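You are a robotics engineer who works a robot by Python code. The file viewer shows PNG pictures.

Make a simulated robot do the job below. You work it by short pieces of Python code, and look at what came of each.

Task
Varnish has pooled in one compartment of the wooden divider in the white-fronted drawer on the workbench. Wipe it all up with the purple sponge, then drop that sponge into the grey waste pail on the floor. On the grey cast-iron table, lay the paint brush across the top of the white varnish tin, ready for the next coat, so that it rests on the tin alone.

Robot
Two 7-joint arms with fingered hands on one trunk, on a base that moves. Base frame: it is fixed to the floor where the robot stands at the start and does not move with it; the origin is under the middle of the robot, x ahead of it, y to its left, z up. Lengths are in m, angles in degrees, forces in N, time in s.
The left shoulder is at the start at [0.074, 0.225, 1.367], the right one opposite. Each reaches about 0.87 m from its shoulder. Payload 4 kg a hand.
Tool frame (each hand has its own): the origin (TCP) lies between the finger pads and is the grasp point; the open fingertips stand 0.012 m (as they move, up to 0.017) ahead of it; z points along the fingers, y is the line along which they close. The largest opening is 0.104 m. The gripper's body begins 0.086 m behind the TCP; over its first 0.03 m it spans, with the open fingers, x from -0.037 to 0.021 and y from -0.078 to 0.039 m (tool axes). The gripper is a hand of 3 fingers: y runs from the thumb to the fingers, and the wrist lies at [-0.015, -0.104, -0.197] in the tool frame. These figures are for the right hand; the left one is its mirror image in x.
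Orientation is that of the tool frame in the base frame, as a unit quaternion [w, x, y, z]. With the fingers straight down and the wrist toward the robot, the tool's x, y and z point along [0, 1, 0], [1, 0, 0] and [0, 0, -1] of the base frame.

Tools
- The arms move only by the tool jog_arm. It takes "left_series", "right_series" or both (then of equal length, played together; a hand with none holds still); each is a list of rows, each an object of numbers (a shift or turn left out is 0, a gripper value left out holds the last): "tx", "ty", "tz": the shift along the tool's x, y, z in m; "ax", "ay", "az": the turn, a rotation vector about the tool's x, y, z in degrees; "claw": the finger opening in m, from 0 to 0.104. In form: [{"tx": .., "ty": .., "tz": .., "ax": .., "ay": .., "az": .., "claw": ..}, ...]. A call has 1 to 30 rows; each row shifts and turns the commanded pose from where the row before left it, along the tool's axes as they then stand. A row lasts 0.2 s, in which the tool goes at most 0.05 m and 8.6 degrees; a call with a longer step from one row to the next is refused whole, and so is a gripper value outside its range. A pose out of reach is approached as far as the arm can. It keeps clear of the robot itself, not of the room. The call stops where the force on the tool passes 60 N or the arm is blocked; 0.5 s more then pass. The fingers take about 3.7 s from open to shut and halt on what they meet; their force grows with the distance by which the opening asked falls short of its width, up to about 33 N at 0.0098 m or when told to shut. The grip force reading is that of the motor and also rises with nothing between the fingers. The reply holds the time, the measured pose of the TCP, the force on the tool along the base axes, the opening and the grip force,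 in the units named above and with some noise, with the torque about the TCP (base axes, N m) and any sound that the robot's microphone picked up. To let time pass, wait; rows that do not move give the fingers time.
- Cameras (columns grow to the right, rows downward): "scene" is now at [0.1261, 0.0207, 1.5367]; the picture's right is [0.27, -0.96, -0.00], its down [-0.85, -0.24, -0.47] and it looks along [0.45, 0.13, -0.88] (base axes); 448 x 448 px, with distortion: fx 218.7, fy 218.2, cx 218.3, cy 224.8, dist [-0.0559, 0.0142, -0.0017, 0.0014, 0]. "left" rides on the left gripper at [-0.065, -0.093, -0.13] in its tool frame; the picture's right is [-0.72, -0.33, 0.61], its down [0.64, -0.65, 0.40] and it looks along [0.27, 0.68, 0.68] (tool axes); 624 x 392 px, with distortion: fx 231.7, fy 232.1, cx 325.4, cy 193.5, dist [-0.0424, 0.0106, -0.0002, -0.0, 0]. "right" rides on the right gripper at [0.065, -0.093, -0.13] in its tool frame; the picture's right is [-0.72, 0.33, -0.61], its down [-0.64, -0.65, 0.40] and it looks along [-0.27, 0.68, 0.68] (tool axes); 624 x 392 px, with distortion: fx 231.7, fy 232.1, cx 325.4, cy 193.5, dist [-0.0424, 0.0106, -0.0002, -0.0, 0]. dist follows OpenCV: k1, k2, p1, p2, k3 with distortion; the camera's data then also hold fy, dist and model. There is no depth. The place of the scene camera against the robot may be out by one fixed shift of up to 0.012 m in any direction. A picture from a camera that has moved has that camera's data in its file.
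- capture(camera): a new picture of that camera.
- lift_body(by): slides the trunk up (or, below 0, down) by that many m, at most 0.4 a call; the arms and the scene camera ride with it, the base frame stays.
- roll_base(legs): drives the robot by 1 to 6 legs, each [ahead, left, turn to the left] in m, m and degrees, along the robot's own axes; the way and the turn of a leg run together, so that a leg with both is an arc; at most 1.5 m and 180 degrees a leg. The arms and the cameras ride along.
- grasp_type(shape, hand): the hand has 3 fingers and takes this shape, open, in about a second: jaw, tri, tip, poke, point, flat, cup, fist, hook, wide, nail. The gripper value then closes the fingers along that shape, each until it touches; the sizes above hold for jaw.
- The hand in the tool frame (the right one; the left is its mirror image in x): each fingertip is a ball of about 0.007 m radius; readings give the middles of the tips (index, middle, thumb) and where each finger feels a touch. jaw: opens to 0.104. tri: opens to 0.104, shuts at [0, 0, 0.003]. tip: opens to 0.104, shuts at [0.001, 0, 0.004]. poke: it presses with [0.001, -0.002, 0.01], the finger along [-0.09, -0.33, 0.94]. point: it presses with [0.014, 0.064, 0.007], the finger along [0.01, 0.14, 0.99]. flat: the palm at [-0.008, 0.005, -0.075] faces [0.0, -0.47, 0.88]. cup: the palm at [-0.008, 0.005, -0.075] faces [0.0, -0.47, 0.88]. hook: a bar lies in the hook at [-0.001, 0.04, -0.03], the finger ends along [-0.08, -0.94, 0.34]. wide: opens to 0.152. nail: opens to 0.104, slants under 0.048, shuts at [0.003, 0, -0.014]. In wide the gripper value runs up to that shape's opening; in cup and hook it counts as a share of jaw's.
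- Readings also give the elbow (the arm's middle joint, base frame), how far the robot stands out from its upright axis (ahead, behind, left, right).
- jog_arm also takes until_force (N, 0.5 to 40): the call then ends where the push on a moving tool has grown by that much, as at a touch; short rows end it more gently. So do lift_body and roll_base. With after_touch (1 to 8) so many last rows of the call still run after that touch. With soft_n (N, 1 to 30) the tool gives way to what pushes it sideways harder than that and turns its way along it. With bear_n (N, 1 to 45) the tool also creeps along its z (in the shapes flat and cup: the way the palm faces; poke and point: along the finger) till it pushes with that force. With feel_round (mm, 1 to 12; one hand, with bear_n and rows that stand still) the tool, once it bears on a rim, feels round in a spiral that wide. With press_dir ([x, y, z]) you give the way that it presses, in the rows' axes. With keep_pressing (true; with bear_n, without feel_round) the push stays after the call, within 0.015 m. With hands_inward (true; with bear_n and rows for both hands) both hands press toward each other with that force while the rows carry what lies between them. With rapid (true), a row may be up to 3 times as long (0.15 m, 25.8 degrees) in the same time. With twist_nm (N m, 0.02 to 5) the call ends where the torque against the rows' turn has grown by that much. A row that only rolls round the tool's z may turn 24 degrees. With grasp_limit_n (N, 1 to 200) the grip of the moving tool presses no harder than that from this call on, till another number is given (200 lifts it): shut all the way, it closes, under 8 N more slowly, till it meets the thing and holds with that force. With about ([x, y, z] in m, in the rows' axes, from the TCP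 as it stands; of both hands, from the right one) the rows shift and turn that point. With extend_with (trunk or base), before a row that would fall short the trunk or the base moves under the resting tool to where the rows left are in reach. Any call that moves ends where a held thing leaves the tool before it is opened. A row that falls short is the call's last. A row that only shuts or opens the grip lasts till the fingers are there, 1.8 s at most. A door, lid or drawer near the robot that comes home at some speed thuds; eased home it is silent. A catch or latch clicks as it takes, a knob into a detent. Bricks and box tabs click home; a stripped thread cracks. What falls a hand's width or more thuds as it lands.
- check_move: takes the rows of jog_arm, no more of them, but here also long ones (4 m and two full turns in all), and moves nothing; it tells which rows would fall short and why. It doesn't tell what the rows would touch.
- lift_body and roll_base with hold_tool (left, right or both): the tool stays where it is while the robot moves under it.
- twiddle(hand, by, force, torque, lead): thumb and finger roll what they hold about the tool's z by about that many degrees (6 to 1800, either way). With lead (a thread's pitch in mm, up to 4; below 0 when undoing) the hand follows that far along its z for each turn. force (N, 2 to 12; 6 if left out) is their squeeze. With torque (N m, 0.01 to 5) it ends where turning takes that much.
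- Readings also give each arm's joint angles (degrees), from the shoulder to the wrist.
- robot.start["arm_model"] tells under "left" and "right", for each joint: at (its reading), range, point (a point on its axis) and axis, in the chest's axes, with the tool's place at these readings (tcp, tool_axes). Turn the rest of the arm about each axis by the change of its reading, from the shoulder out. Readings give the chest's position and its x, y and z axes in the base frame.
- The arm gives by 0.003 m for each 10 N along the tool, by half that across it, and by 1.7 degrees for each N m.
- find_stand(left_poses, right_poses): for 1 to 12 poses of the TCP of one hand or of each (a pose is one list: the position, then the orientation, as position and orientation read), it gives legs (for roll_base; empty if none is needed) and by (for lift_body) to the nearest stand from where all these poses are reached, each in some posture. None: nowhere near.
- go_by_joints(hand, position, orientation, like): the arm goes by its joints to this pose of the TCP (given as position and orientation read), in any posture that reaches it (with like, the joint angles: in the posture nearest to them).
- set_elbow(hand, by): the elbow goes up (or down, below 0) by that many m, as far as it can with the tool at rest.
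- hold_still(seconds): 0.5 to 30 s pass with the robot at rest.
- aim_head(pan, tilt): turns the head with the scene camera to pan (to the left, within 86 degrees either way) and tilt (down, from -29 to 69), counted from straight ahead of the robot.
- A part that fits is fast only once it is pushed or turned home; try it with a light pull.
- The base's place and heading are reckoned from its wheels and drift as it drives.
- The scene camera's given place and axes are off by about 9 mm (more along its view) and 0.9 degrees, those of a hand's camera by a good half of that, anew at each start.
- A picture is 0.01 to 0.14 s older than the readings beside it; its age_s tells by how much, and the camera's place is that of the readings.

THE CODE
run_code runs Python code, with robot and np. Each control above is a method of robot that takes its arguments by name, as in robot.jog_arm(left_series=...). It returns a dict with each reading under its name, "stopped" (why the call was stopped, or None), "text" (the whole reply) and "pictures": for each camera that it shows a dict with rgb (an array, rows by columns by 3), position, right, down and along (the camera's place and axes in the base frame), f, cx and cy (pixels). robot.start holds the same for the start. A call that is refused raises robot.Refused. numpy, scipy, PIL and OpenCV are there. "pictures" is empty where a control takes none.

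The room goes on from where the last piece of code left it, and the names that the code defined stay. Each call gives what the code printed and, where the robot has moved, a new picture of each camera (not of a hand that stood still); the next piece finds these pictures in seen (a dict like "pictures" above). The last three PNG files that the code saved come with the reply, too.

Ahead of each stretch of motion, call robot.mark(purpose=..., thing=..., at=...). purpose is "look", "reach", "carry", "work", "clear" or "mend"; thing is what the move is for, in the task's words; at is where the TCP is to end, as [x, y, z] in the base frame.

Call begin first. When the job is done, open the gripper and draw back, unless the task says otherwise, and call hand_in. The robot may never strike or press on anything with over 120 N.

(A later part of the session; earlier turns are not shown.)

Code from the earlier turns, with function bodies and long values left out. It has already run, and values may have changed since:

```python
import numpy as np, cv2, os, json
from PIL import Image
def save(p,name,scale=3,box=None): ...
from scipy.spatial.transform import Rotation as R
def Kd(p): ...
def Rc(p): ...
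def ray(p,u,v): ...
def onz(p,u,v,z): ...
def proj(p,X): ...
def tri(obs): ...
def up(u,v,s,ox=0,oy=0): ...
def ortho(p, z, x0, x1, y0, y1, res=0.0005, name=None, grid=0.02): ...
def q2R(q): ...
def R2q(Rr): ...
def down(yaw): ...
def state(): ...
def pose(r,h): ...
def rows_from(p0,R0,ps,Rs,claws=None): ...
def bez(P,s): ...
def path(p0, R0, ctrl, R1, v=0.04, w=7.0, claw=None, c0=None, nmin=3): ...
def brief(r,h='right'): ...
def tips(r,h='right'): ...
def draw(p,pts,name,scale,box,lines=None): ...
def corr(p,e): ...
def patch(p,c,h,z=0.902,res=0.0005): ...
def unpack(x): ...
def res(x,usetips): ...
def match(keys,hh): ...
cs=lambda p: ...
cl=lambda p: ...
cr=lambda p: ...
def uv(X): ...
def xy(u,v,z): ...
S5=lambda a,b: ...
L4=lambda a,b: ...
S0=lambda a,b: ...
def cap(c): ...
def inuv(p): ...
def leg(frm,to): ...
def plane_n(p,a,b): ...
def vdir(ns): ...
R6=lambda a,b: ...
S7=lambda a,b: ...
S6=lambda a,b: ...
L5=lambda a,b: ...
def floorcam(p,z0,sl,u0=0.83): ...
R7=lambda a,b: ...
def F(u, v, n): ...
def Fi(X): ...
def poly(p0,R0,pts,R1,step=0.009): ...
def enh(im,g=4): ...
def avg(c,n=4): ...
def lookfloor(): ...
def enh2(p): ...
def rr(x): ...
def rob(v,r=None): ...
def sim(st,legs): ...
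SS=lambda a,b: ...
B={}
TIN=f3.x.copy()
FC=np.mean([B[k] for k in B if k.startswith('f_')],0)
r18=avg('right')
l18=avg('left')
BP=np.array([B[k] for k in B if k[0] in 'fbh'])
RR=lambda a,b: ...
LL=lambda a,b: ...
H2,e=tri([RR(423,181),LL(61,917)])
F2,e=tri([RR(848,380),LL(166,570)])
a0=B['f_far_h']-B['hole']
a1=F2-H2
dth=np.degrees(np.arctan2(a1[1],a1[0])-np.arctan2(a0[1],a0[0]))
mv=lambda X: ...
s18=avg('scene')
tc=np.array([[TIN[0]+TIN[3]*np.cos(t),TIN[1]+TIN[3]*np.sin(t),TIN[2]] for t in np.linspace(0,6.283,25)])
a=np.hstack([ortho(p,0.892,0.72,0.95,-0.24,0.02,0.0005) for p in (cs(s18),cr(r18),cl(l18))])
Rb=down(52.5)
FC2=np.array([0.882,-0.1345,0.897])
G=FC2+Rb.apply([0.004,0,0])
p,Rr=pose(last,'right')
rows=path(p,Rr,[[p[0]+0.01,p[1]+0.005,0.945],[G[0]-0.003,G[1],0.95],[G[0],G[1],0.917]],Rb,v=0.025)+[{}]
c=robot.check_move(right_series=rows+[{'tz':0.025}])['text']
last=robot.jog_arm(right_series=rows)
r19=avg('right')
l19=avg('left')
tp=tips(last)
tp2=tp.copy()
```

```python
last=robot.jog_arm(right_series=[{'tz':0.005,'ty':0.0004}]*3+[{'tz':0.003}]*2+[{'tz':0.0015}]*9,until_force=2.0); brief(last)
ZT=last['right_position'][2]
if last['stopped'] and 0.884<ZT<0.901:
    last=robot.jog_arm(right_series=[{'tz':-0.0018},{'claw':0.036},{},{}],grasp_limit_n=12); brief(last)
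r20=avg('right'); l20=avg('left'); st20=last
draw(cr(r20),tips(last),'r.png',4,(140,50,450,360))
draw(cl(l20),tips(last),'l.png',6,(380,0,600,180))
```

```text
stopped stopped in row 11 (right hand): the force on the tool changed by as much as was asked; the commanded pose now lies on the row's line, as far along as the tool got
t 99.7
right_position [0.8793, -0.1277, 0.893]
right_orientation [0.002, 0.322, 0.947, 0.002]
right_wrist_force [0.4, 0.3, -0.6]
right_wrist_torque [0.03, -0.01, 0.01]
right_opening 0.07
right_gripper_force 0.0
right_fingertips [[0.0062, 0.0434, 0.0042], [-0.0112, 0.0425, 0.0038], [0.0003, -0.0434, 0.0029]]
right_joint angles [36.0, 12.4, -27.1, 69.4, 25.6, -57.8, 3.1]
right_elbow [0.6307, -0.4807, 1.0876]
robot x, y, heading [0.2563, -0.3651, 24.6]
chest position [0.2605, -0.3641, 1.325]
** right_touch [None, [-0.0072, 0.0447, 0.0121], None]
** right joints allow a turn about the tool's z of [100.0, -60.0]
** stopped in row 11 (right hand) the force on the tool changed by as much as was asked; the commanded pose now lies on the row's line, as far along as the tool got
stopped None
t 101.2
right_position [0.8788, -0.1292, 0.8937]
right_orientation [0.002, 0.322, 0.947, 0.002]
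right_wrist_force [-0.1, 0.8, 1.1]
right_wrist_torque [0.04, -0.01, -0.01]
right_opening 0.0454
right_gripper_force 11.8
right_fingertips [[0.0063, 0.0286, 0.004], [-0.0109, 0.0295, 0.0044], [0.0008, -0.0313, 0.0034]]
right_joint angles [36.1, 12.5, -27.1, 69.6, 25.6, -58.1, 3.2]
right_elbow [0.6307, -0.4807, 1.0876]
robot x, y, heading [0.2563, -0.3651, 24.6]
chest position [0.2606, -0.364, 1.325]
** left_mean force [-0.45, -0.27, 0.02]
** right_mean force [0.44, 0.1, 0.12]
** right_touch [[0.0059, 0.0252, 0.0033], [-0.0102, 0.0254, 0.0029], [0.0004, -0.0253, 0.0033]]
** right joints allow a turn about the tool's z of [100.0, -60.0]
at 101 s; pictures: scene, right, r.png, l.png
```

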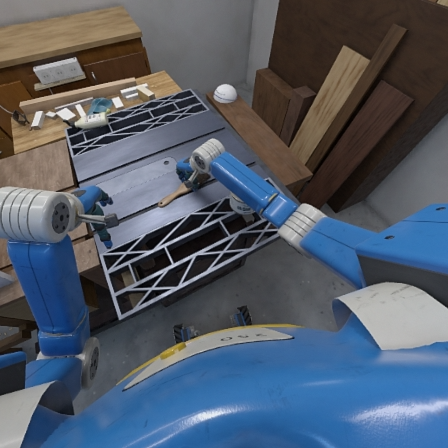

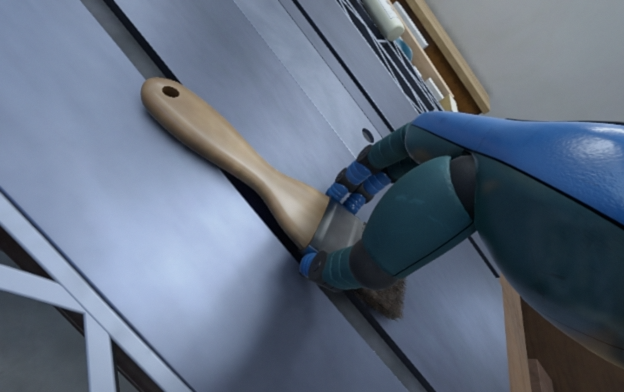

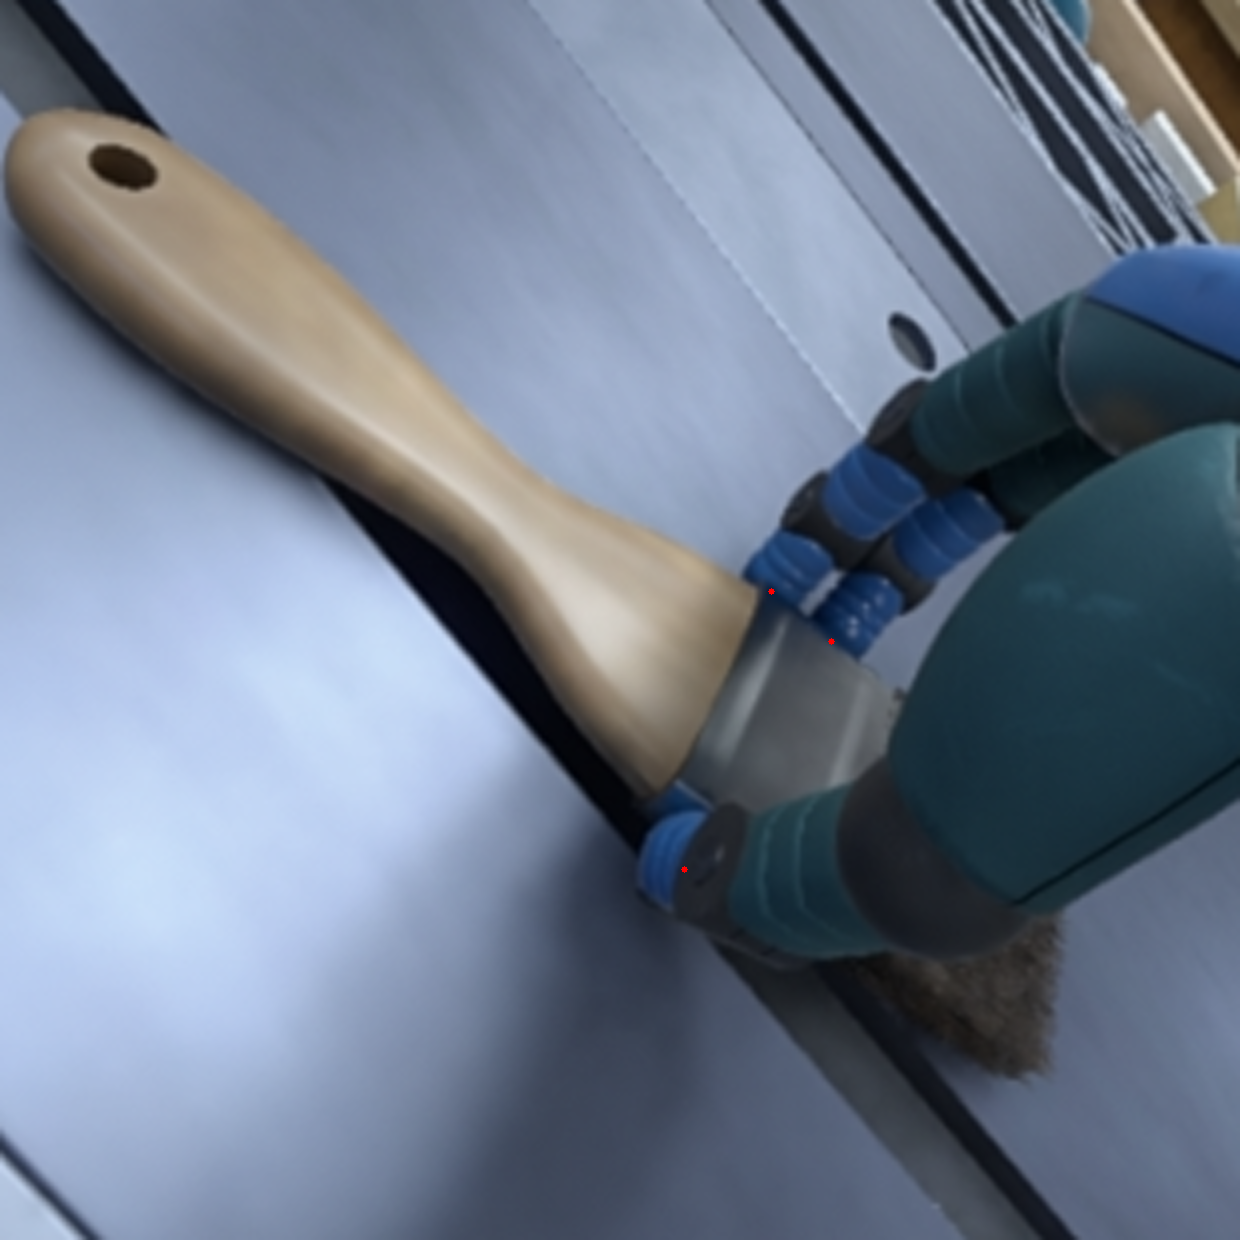

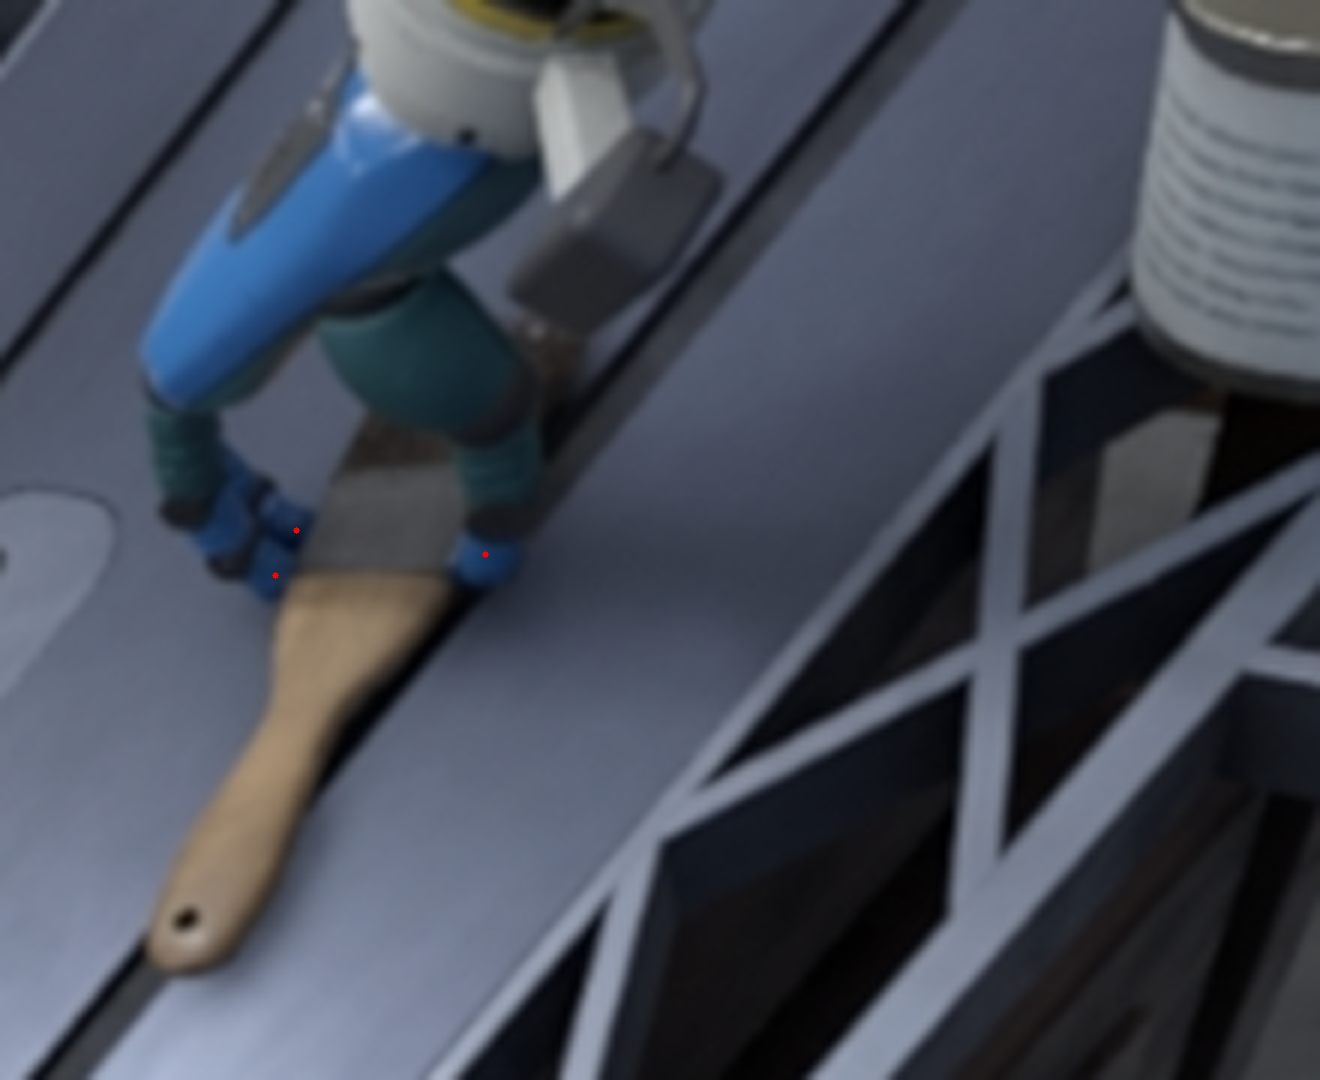

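```python
Rt=down(42); PT=np.array([TIN[0],TIN[1],0])-Rt.apply([0.014,0,0]); PT[2]=0.971
robot.mark(purpose='carry',thing='paint brush',at=[float(x) for x in PT])
p,Rr=pose(last,'right')
ctrl=[[p[0],p[1],1.0],[p[0]-0.005,p[1]-0.03,1.06],[PT[0],PT[1],1.05],[PT[0],PT[1],0.992]]
print([ (round(float(np.linalg.norm(bez([p]+ctrl,s)[:2]-TIN[:2])),3),round(float(bez([p]+ctrl,s)[2]),3)) for s in np.linspace(0,1,9)])
rows=path(p,Rr,ctrl,Rt,v=0.03)+[{}]
c=robot.check_move(right_series=rows+[{'tz':0.025}])['text'];print(c)
assert 'every row is in reach' in c
last=robot.jog_arm(right_series=rows); brief(last)
r21=avg('right'); l21=avg('left'); s21=avg('scene')
draw(cr(r21),tips(last),'r.png',4,(130,50,450,380),lines=[tc])
draw(cl(l21),tips(last),'l.png',6,(440,0,624,130),lines=[tc])
draw(cs(s21),tips(last),'s.png',7,(160,130,330,250),lines=[tc])
```

```text
[(0.214, 0.894), (0.211, 0.942), (0.197, 0.981), (0.171, 1.01), (0.133, 1.028), (0.089, 1.035), (0.044, 1.031), (0.013, 1.016), (0.014, 0.992)]
every row is in reach
right fingertips at the last pose, as now bent (base frame): [[0.86, -0.325, 0.962], [0.872, -0.337, 0.962], [0.82, -0.37, 0.963]]
stopped None
t 105.2
right_position [0.843, -0.348, 0.9915]
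right_orientation [-0.001, 0.408, 0.913, 0.001]
right_wrist_force [-0.4, 0.4, 0.1]
right_wrist_torque [0.0, -0.03, -0.02]
right_opening 0.0452
right_gripper_force 11.9
right_fingertips [[0.0063, 0.0286, 0.004], [-0.0109, 0.0295, 0.0044], [0.0008, -0.0313, 0.0034]]
right_joint angles [12.2, 32.9, -9.2, 114.6, 33.2, -79.6, 8.5]
right_elbow [0.5725, -0.6507, 1.0697]
robot x, y, heading [0.2563, -0.3651, 24.6]
chest position [0.2599, -0.3661, 1.327]
** right_touch [[0.0066, 0.0247, 0.0039], [-0.0112, 0.0249, 0.0022], [-0.0004, -0.0258, 0.0039]]
** right joints allow a turn about the tool's z of [100.0, -200.0]
at 105 s; pictures: scene, right, r.png, l.png, s.png
```

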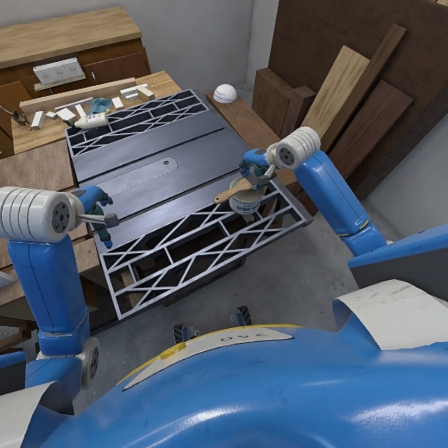

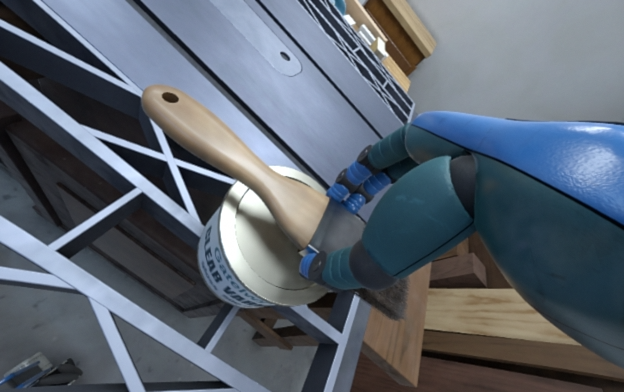

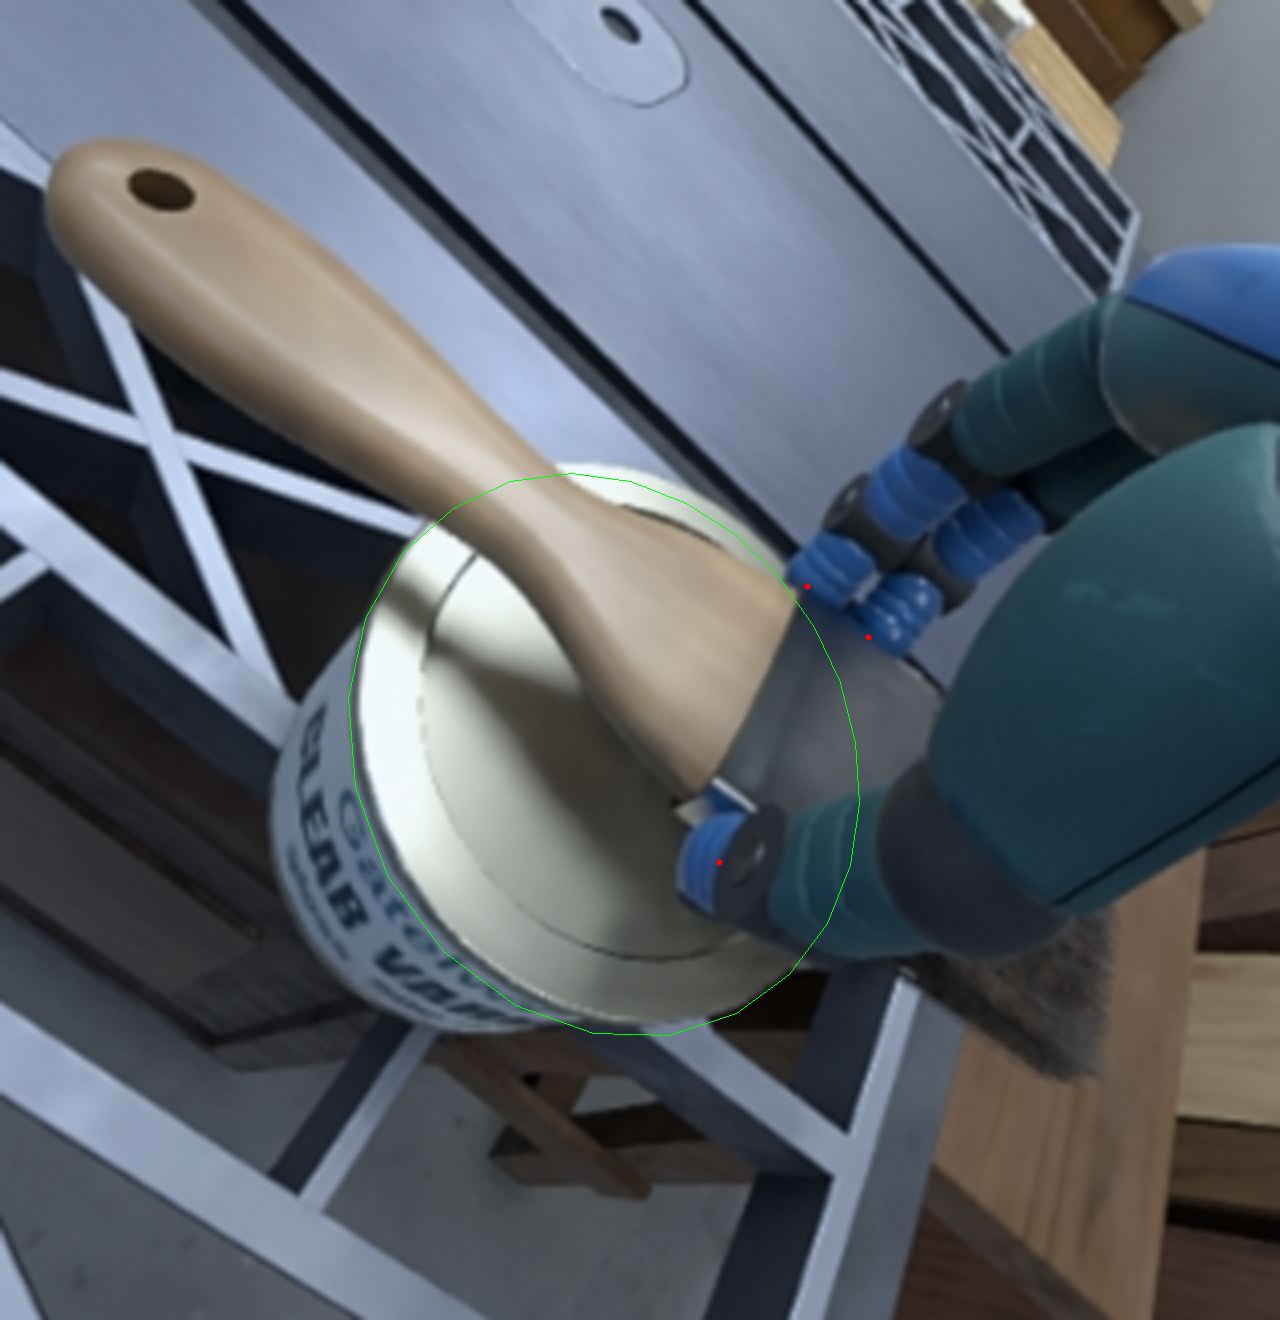

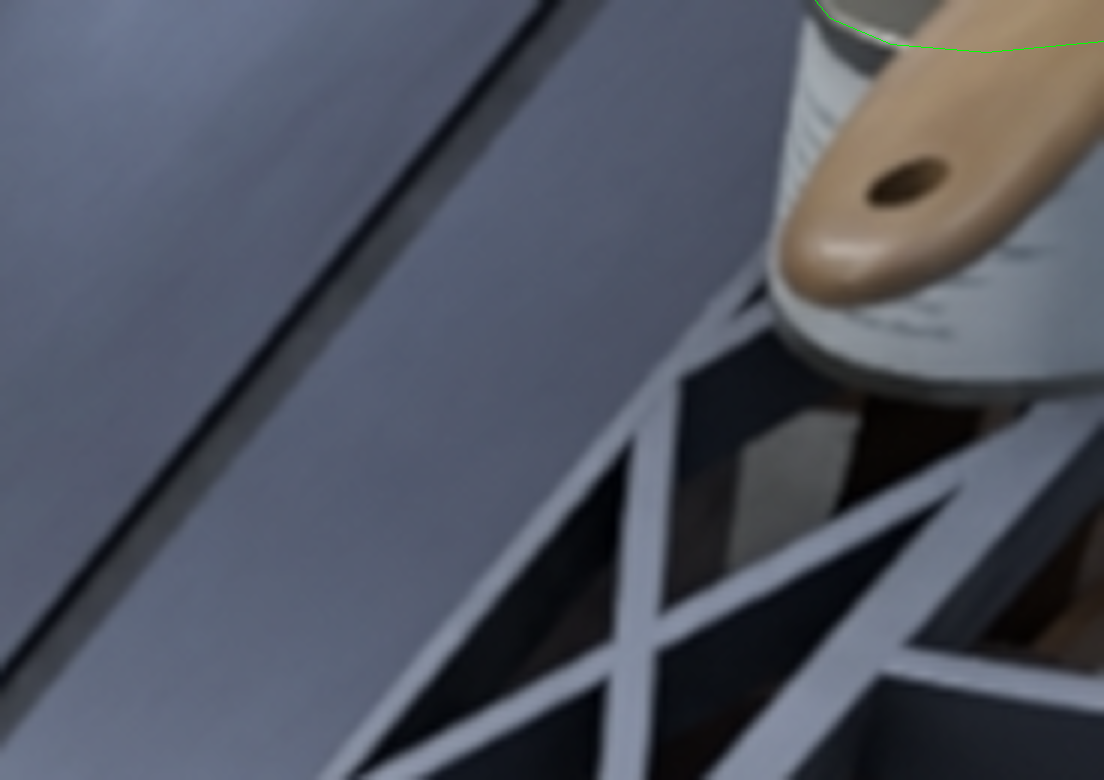

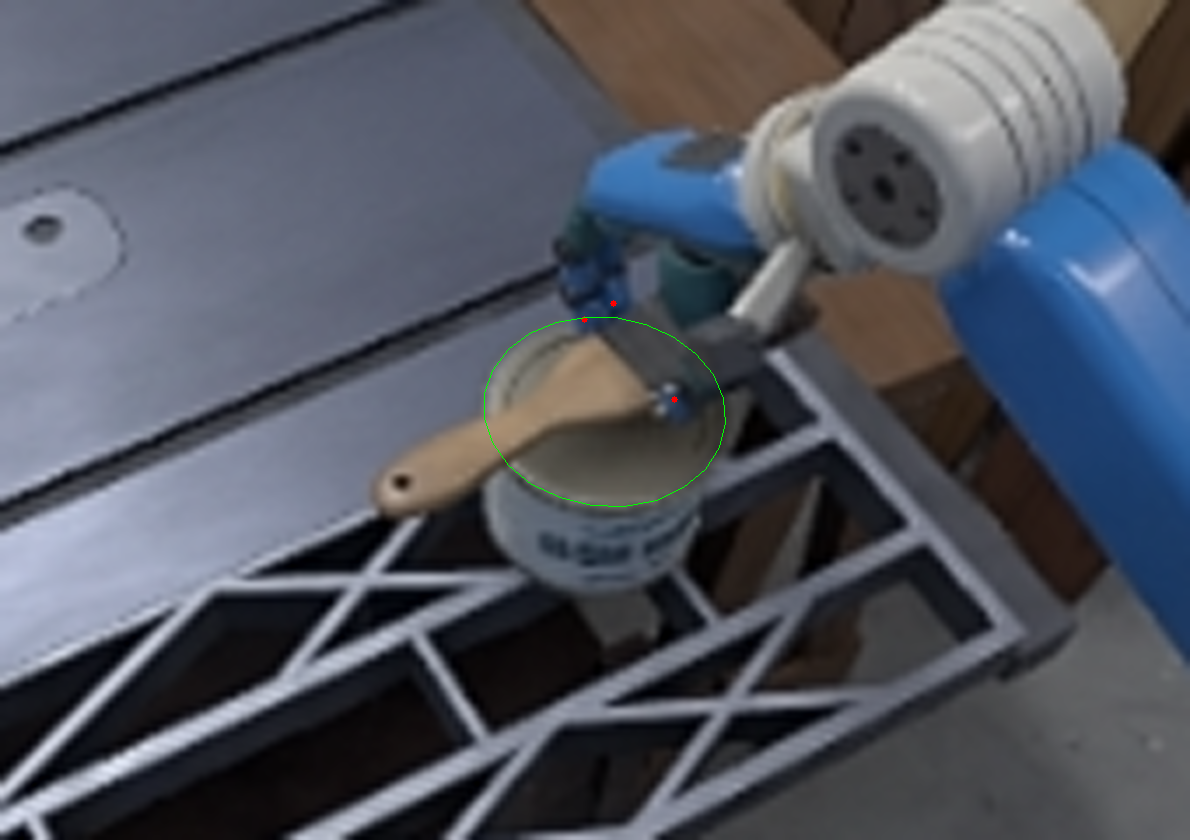

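```python
last=robot.jog_arm(right_series=[{'tz':0.004}]*3+[{'tz':0.0015}]*12,until_force=2.0); brief(last)
r22=avg('right')
draw(cr(r22),tips(last),'r.png',4,(130,50,450,380),lines=[tc])
```

```text
stopped stopped in row 10 (right hand): the force on the tool changed by as much as was asked; the commanded pose now lies on the row's line, as far along as the tool got
t 107.7
right_position [0.8434, -0.3499, 0.9719]
right_orientation [-0.001, 0.408, 0.913, 0.001]
right_wrist_force [0.1, 0.3, 0.5]
right_wrist_torque [0.04, -0.04, 0.02]
right_opening 0.0452
right_gripper_force 11.8
right_fingertips [[0.0063, 0.0286, 0.004], [-0.0109, 0.0295, 0.0044], [0.0008, -0.0313, 0.0034]]
right_joint angles [10.8, 32.4, -10.0, 113.0, 32.4, -76.8, 7.6]
right_elbow [0.5641, -0.651, 1.0646]
robot x, y, heading [0.2563, -0.3651, 24.6]
chest position [0.2598, -0.366, 1.327]
** right_touch [[0.0061, 0.0255, 0.0041], [-0.0106, 0.0247, 0.0034], [-0.0003, -0.0265, 0.0034]]
** right joints allow a turn about the tool's z of [100.0, -200.0]
** stopped in row 10 (right hand) the force on the tool changed by as much as was asked; the commanded pose now lies on the row's line, as far along as the tool got
at 108 s; pictures: scene, right, r.png
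```

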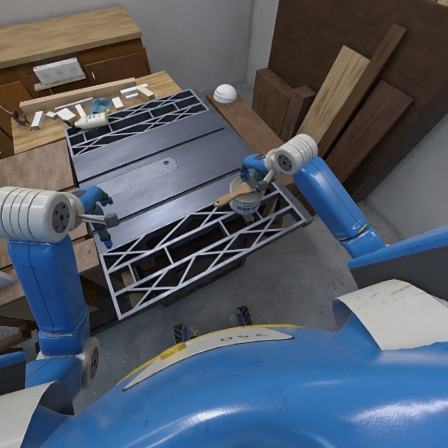

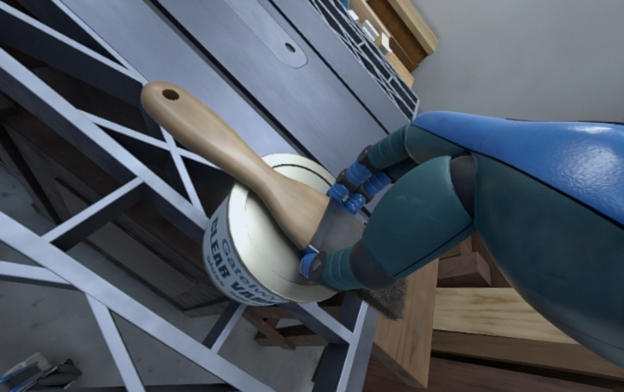

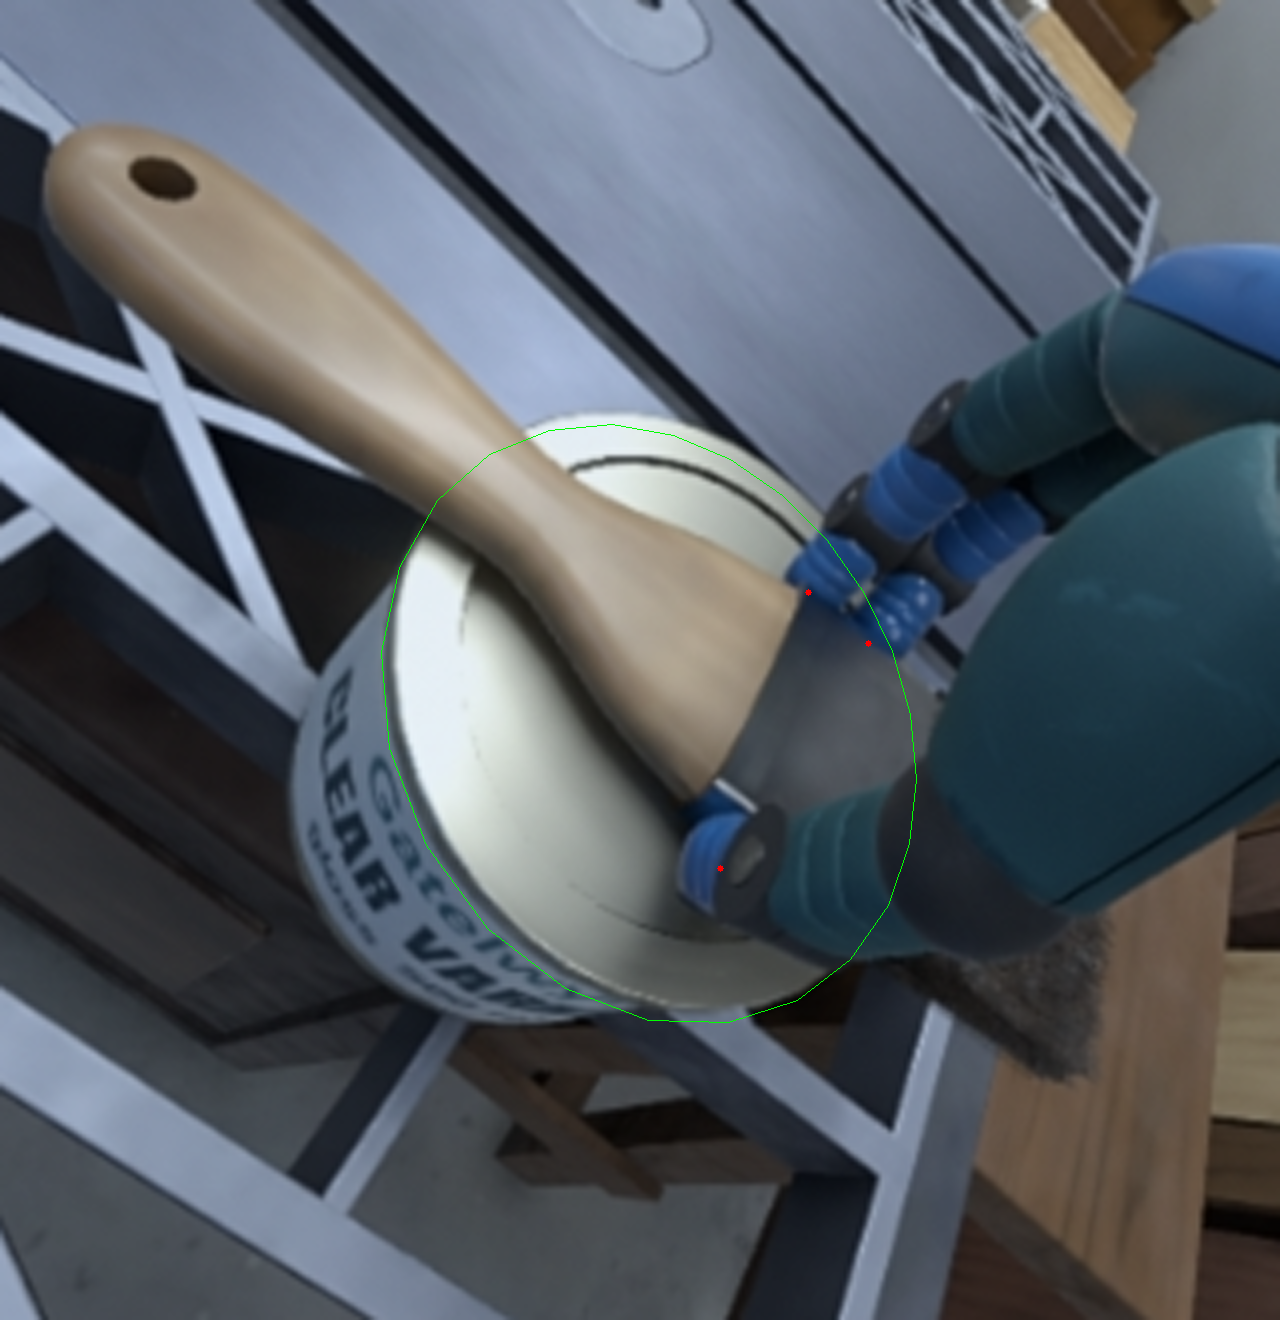

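```python
END=rob([0.45,-0.28,1.075])
robot.mark(purpose='clear',thing='paint brush',at=[float(x) for x in END])
last=robot.jog_arm(right_series=[{'claw':0.072}]); print(last['right_opening'],last.get('right_touch'),last['stopped'])
assert last['right_opening']>0.062
p,Rr=pose(last,'right')
rows=path(p,Rr,[[p[0],p[1],1.04],[p[0],p[1],1.08],END],down(32),v=0.03,claw=0.104)
c=robot.check_move(right_series=rows)['text'];print(c)
assert 'every row is in reach' in c
last=robot.jog_arm(right_series=rows); brief(last)
r23=avg('right'); l23=avg('left'); s23=avg('scene')
save(r23,'r.png',2)
draw(cs(s23),None,'s.png',7,(160,130,330,250),lines=[tc])
a=np.hstack([ortho(p,0.966,0.70,0.95,-0.47,-0.20,0.0005) for p in (cs(s23),cr(r23))]);Image.fromarray(a).save('a.png')
```

```text
0.0717 None None
every row is in reach
right fingertips at the last pose, as now bent (base frame): [[0.815, -0.404, 1.071], [0.824, -0.418, 1.071], [0.744, -0.455, 1.073]]
stopped None
t 110.9
right_position [0.7805, -0.4318, 1.075]
right_orientation [0.001, 0.484, 0.875, 0.001]
right_wrist_force [0.7, -0.8, -0.7]
right_wrist_torque [0.02, -0.01, -0.02]
right_opening 0.0986
right_gripper_force 0.1
right_fingertips [[0.0061, 0.0566, 0.0025], [-0.0118, 0.0592, 0.0042], [0.0002, -0.0584, 0.002]]
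right_joint angles [3.3, 38.5, 5.2, 136.9, 38.3, -95.8, 19.2]
right_elbow [0.5426, -0.7028, 1.0815]
robot x, y, heading [0.2563, -0.3651, 24.6]
chest position [0.2594, -0.3666, 1.327]
** right joints allow a turn about the tool's z of [40.0, -220.0]
at 111 s; pictures: scene, right, r.png, s.png, a.png
```

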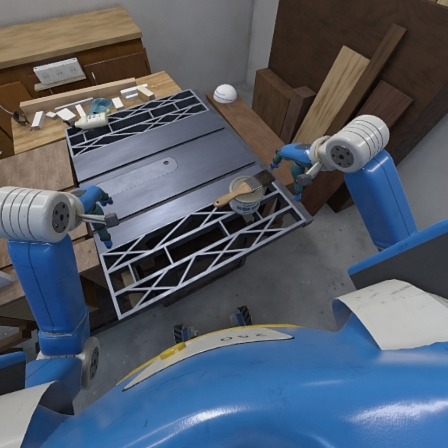

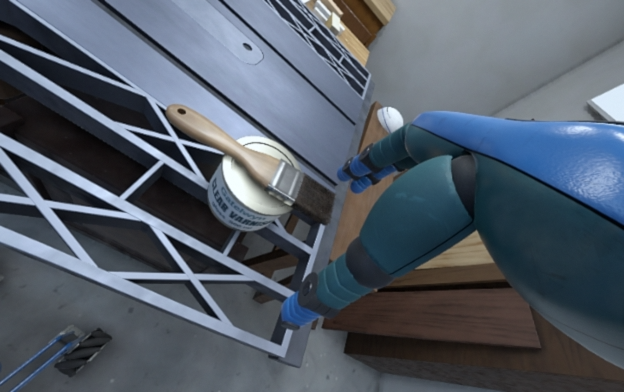

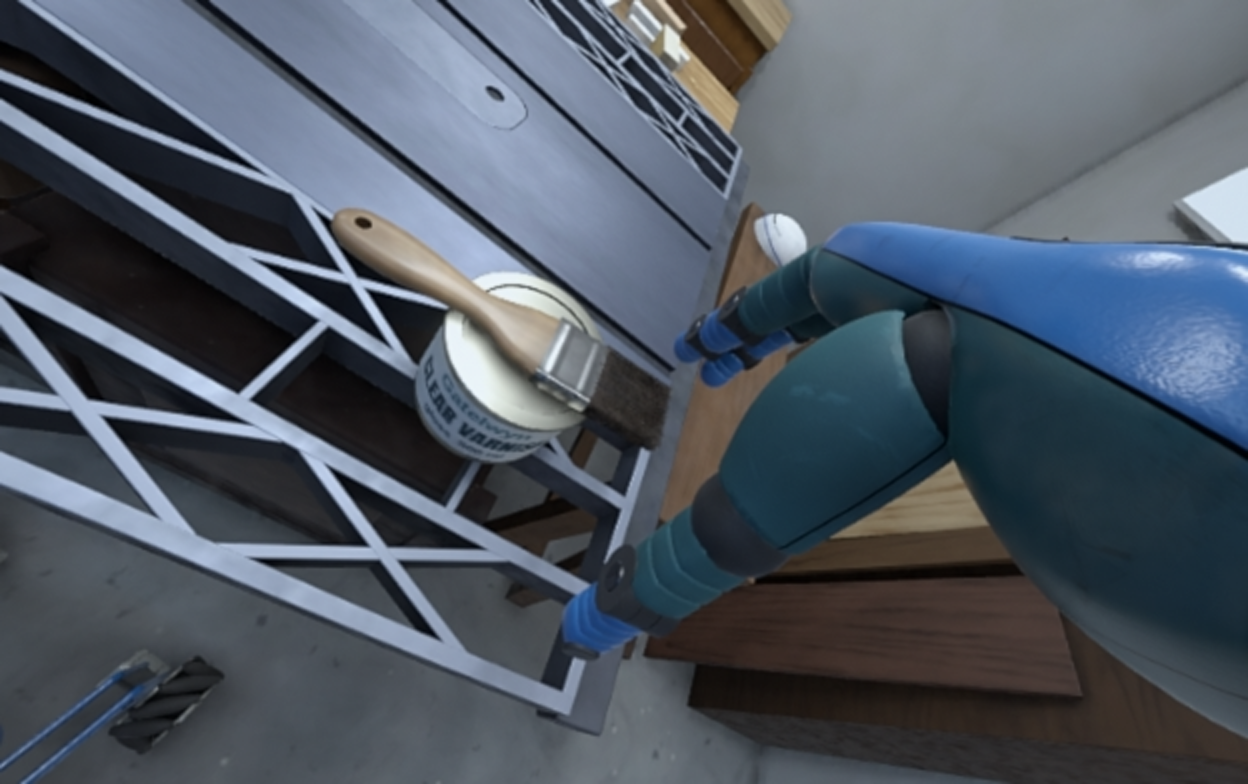

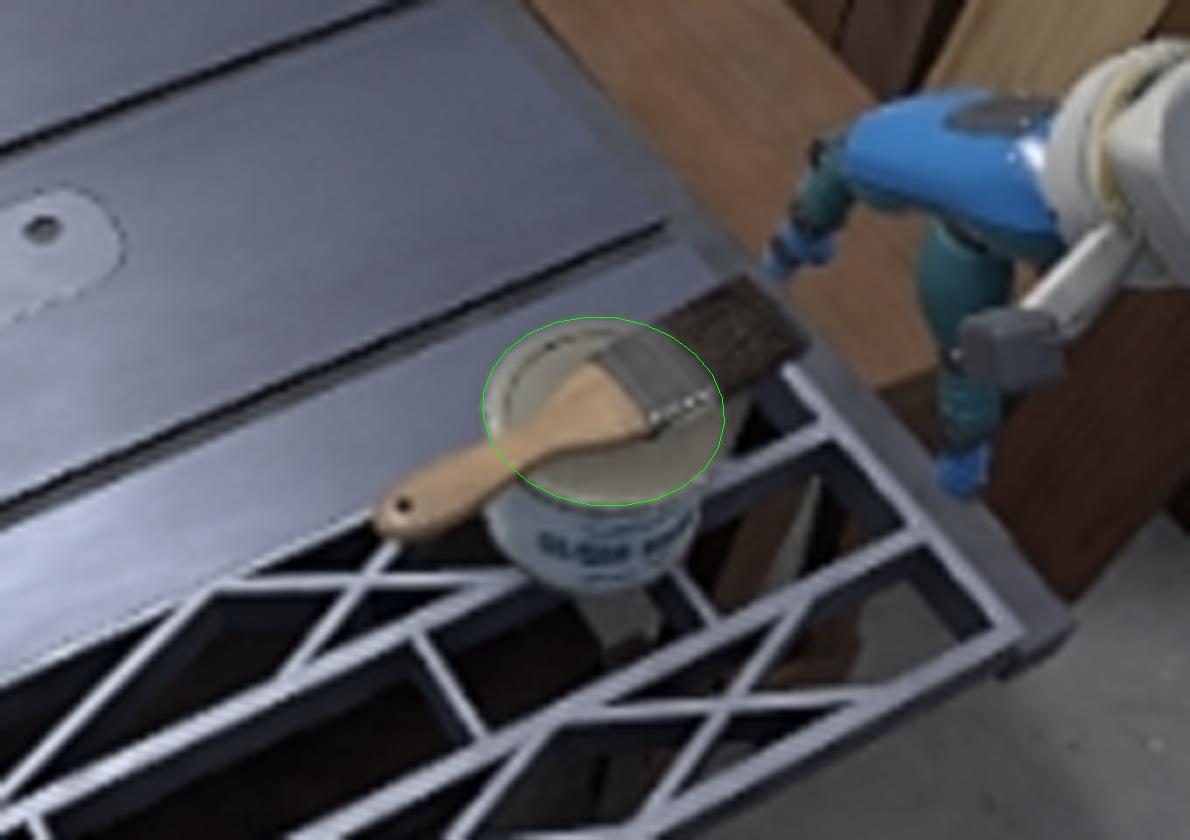

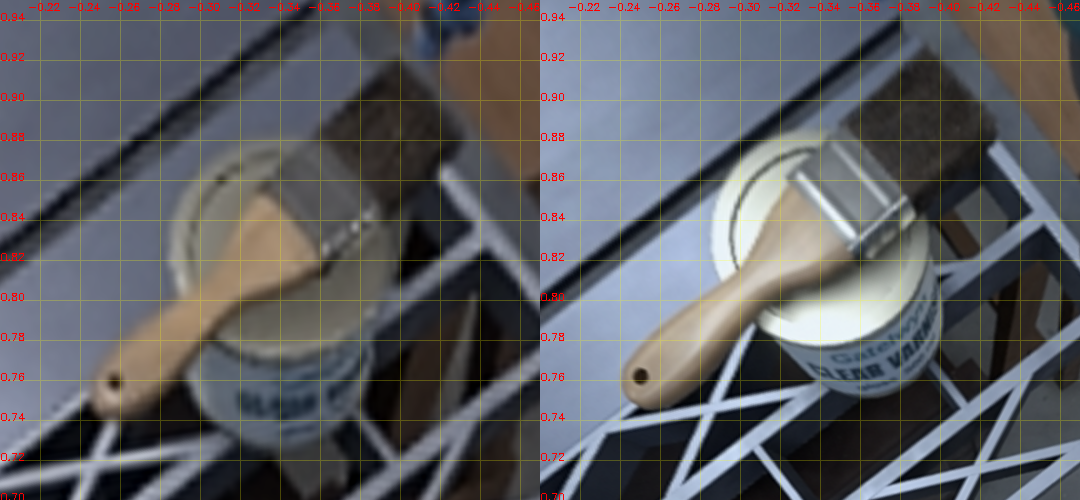

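Request:
hand_in()

```text
Handed in.
```

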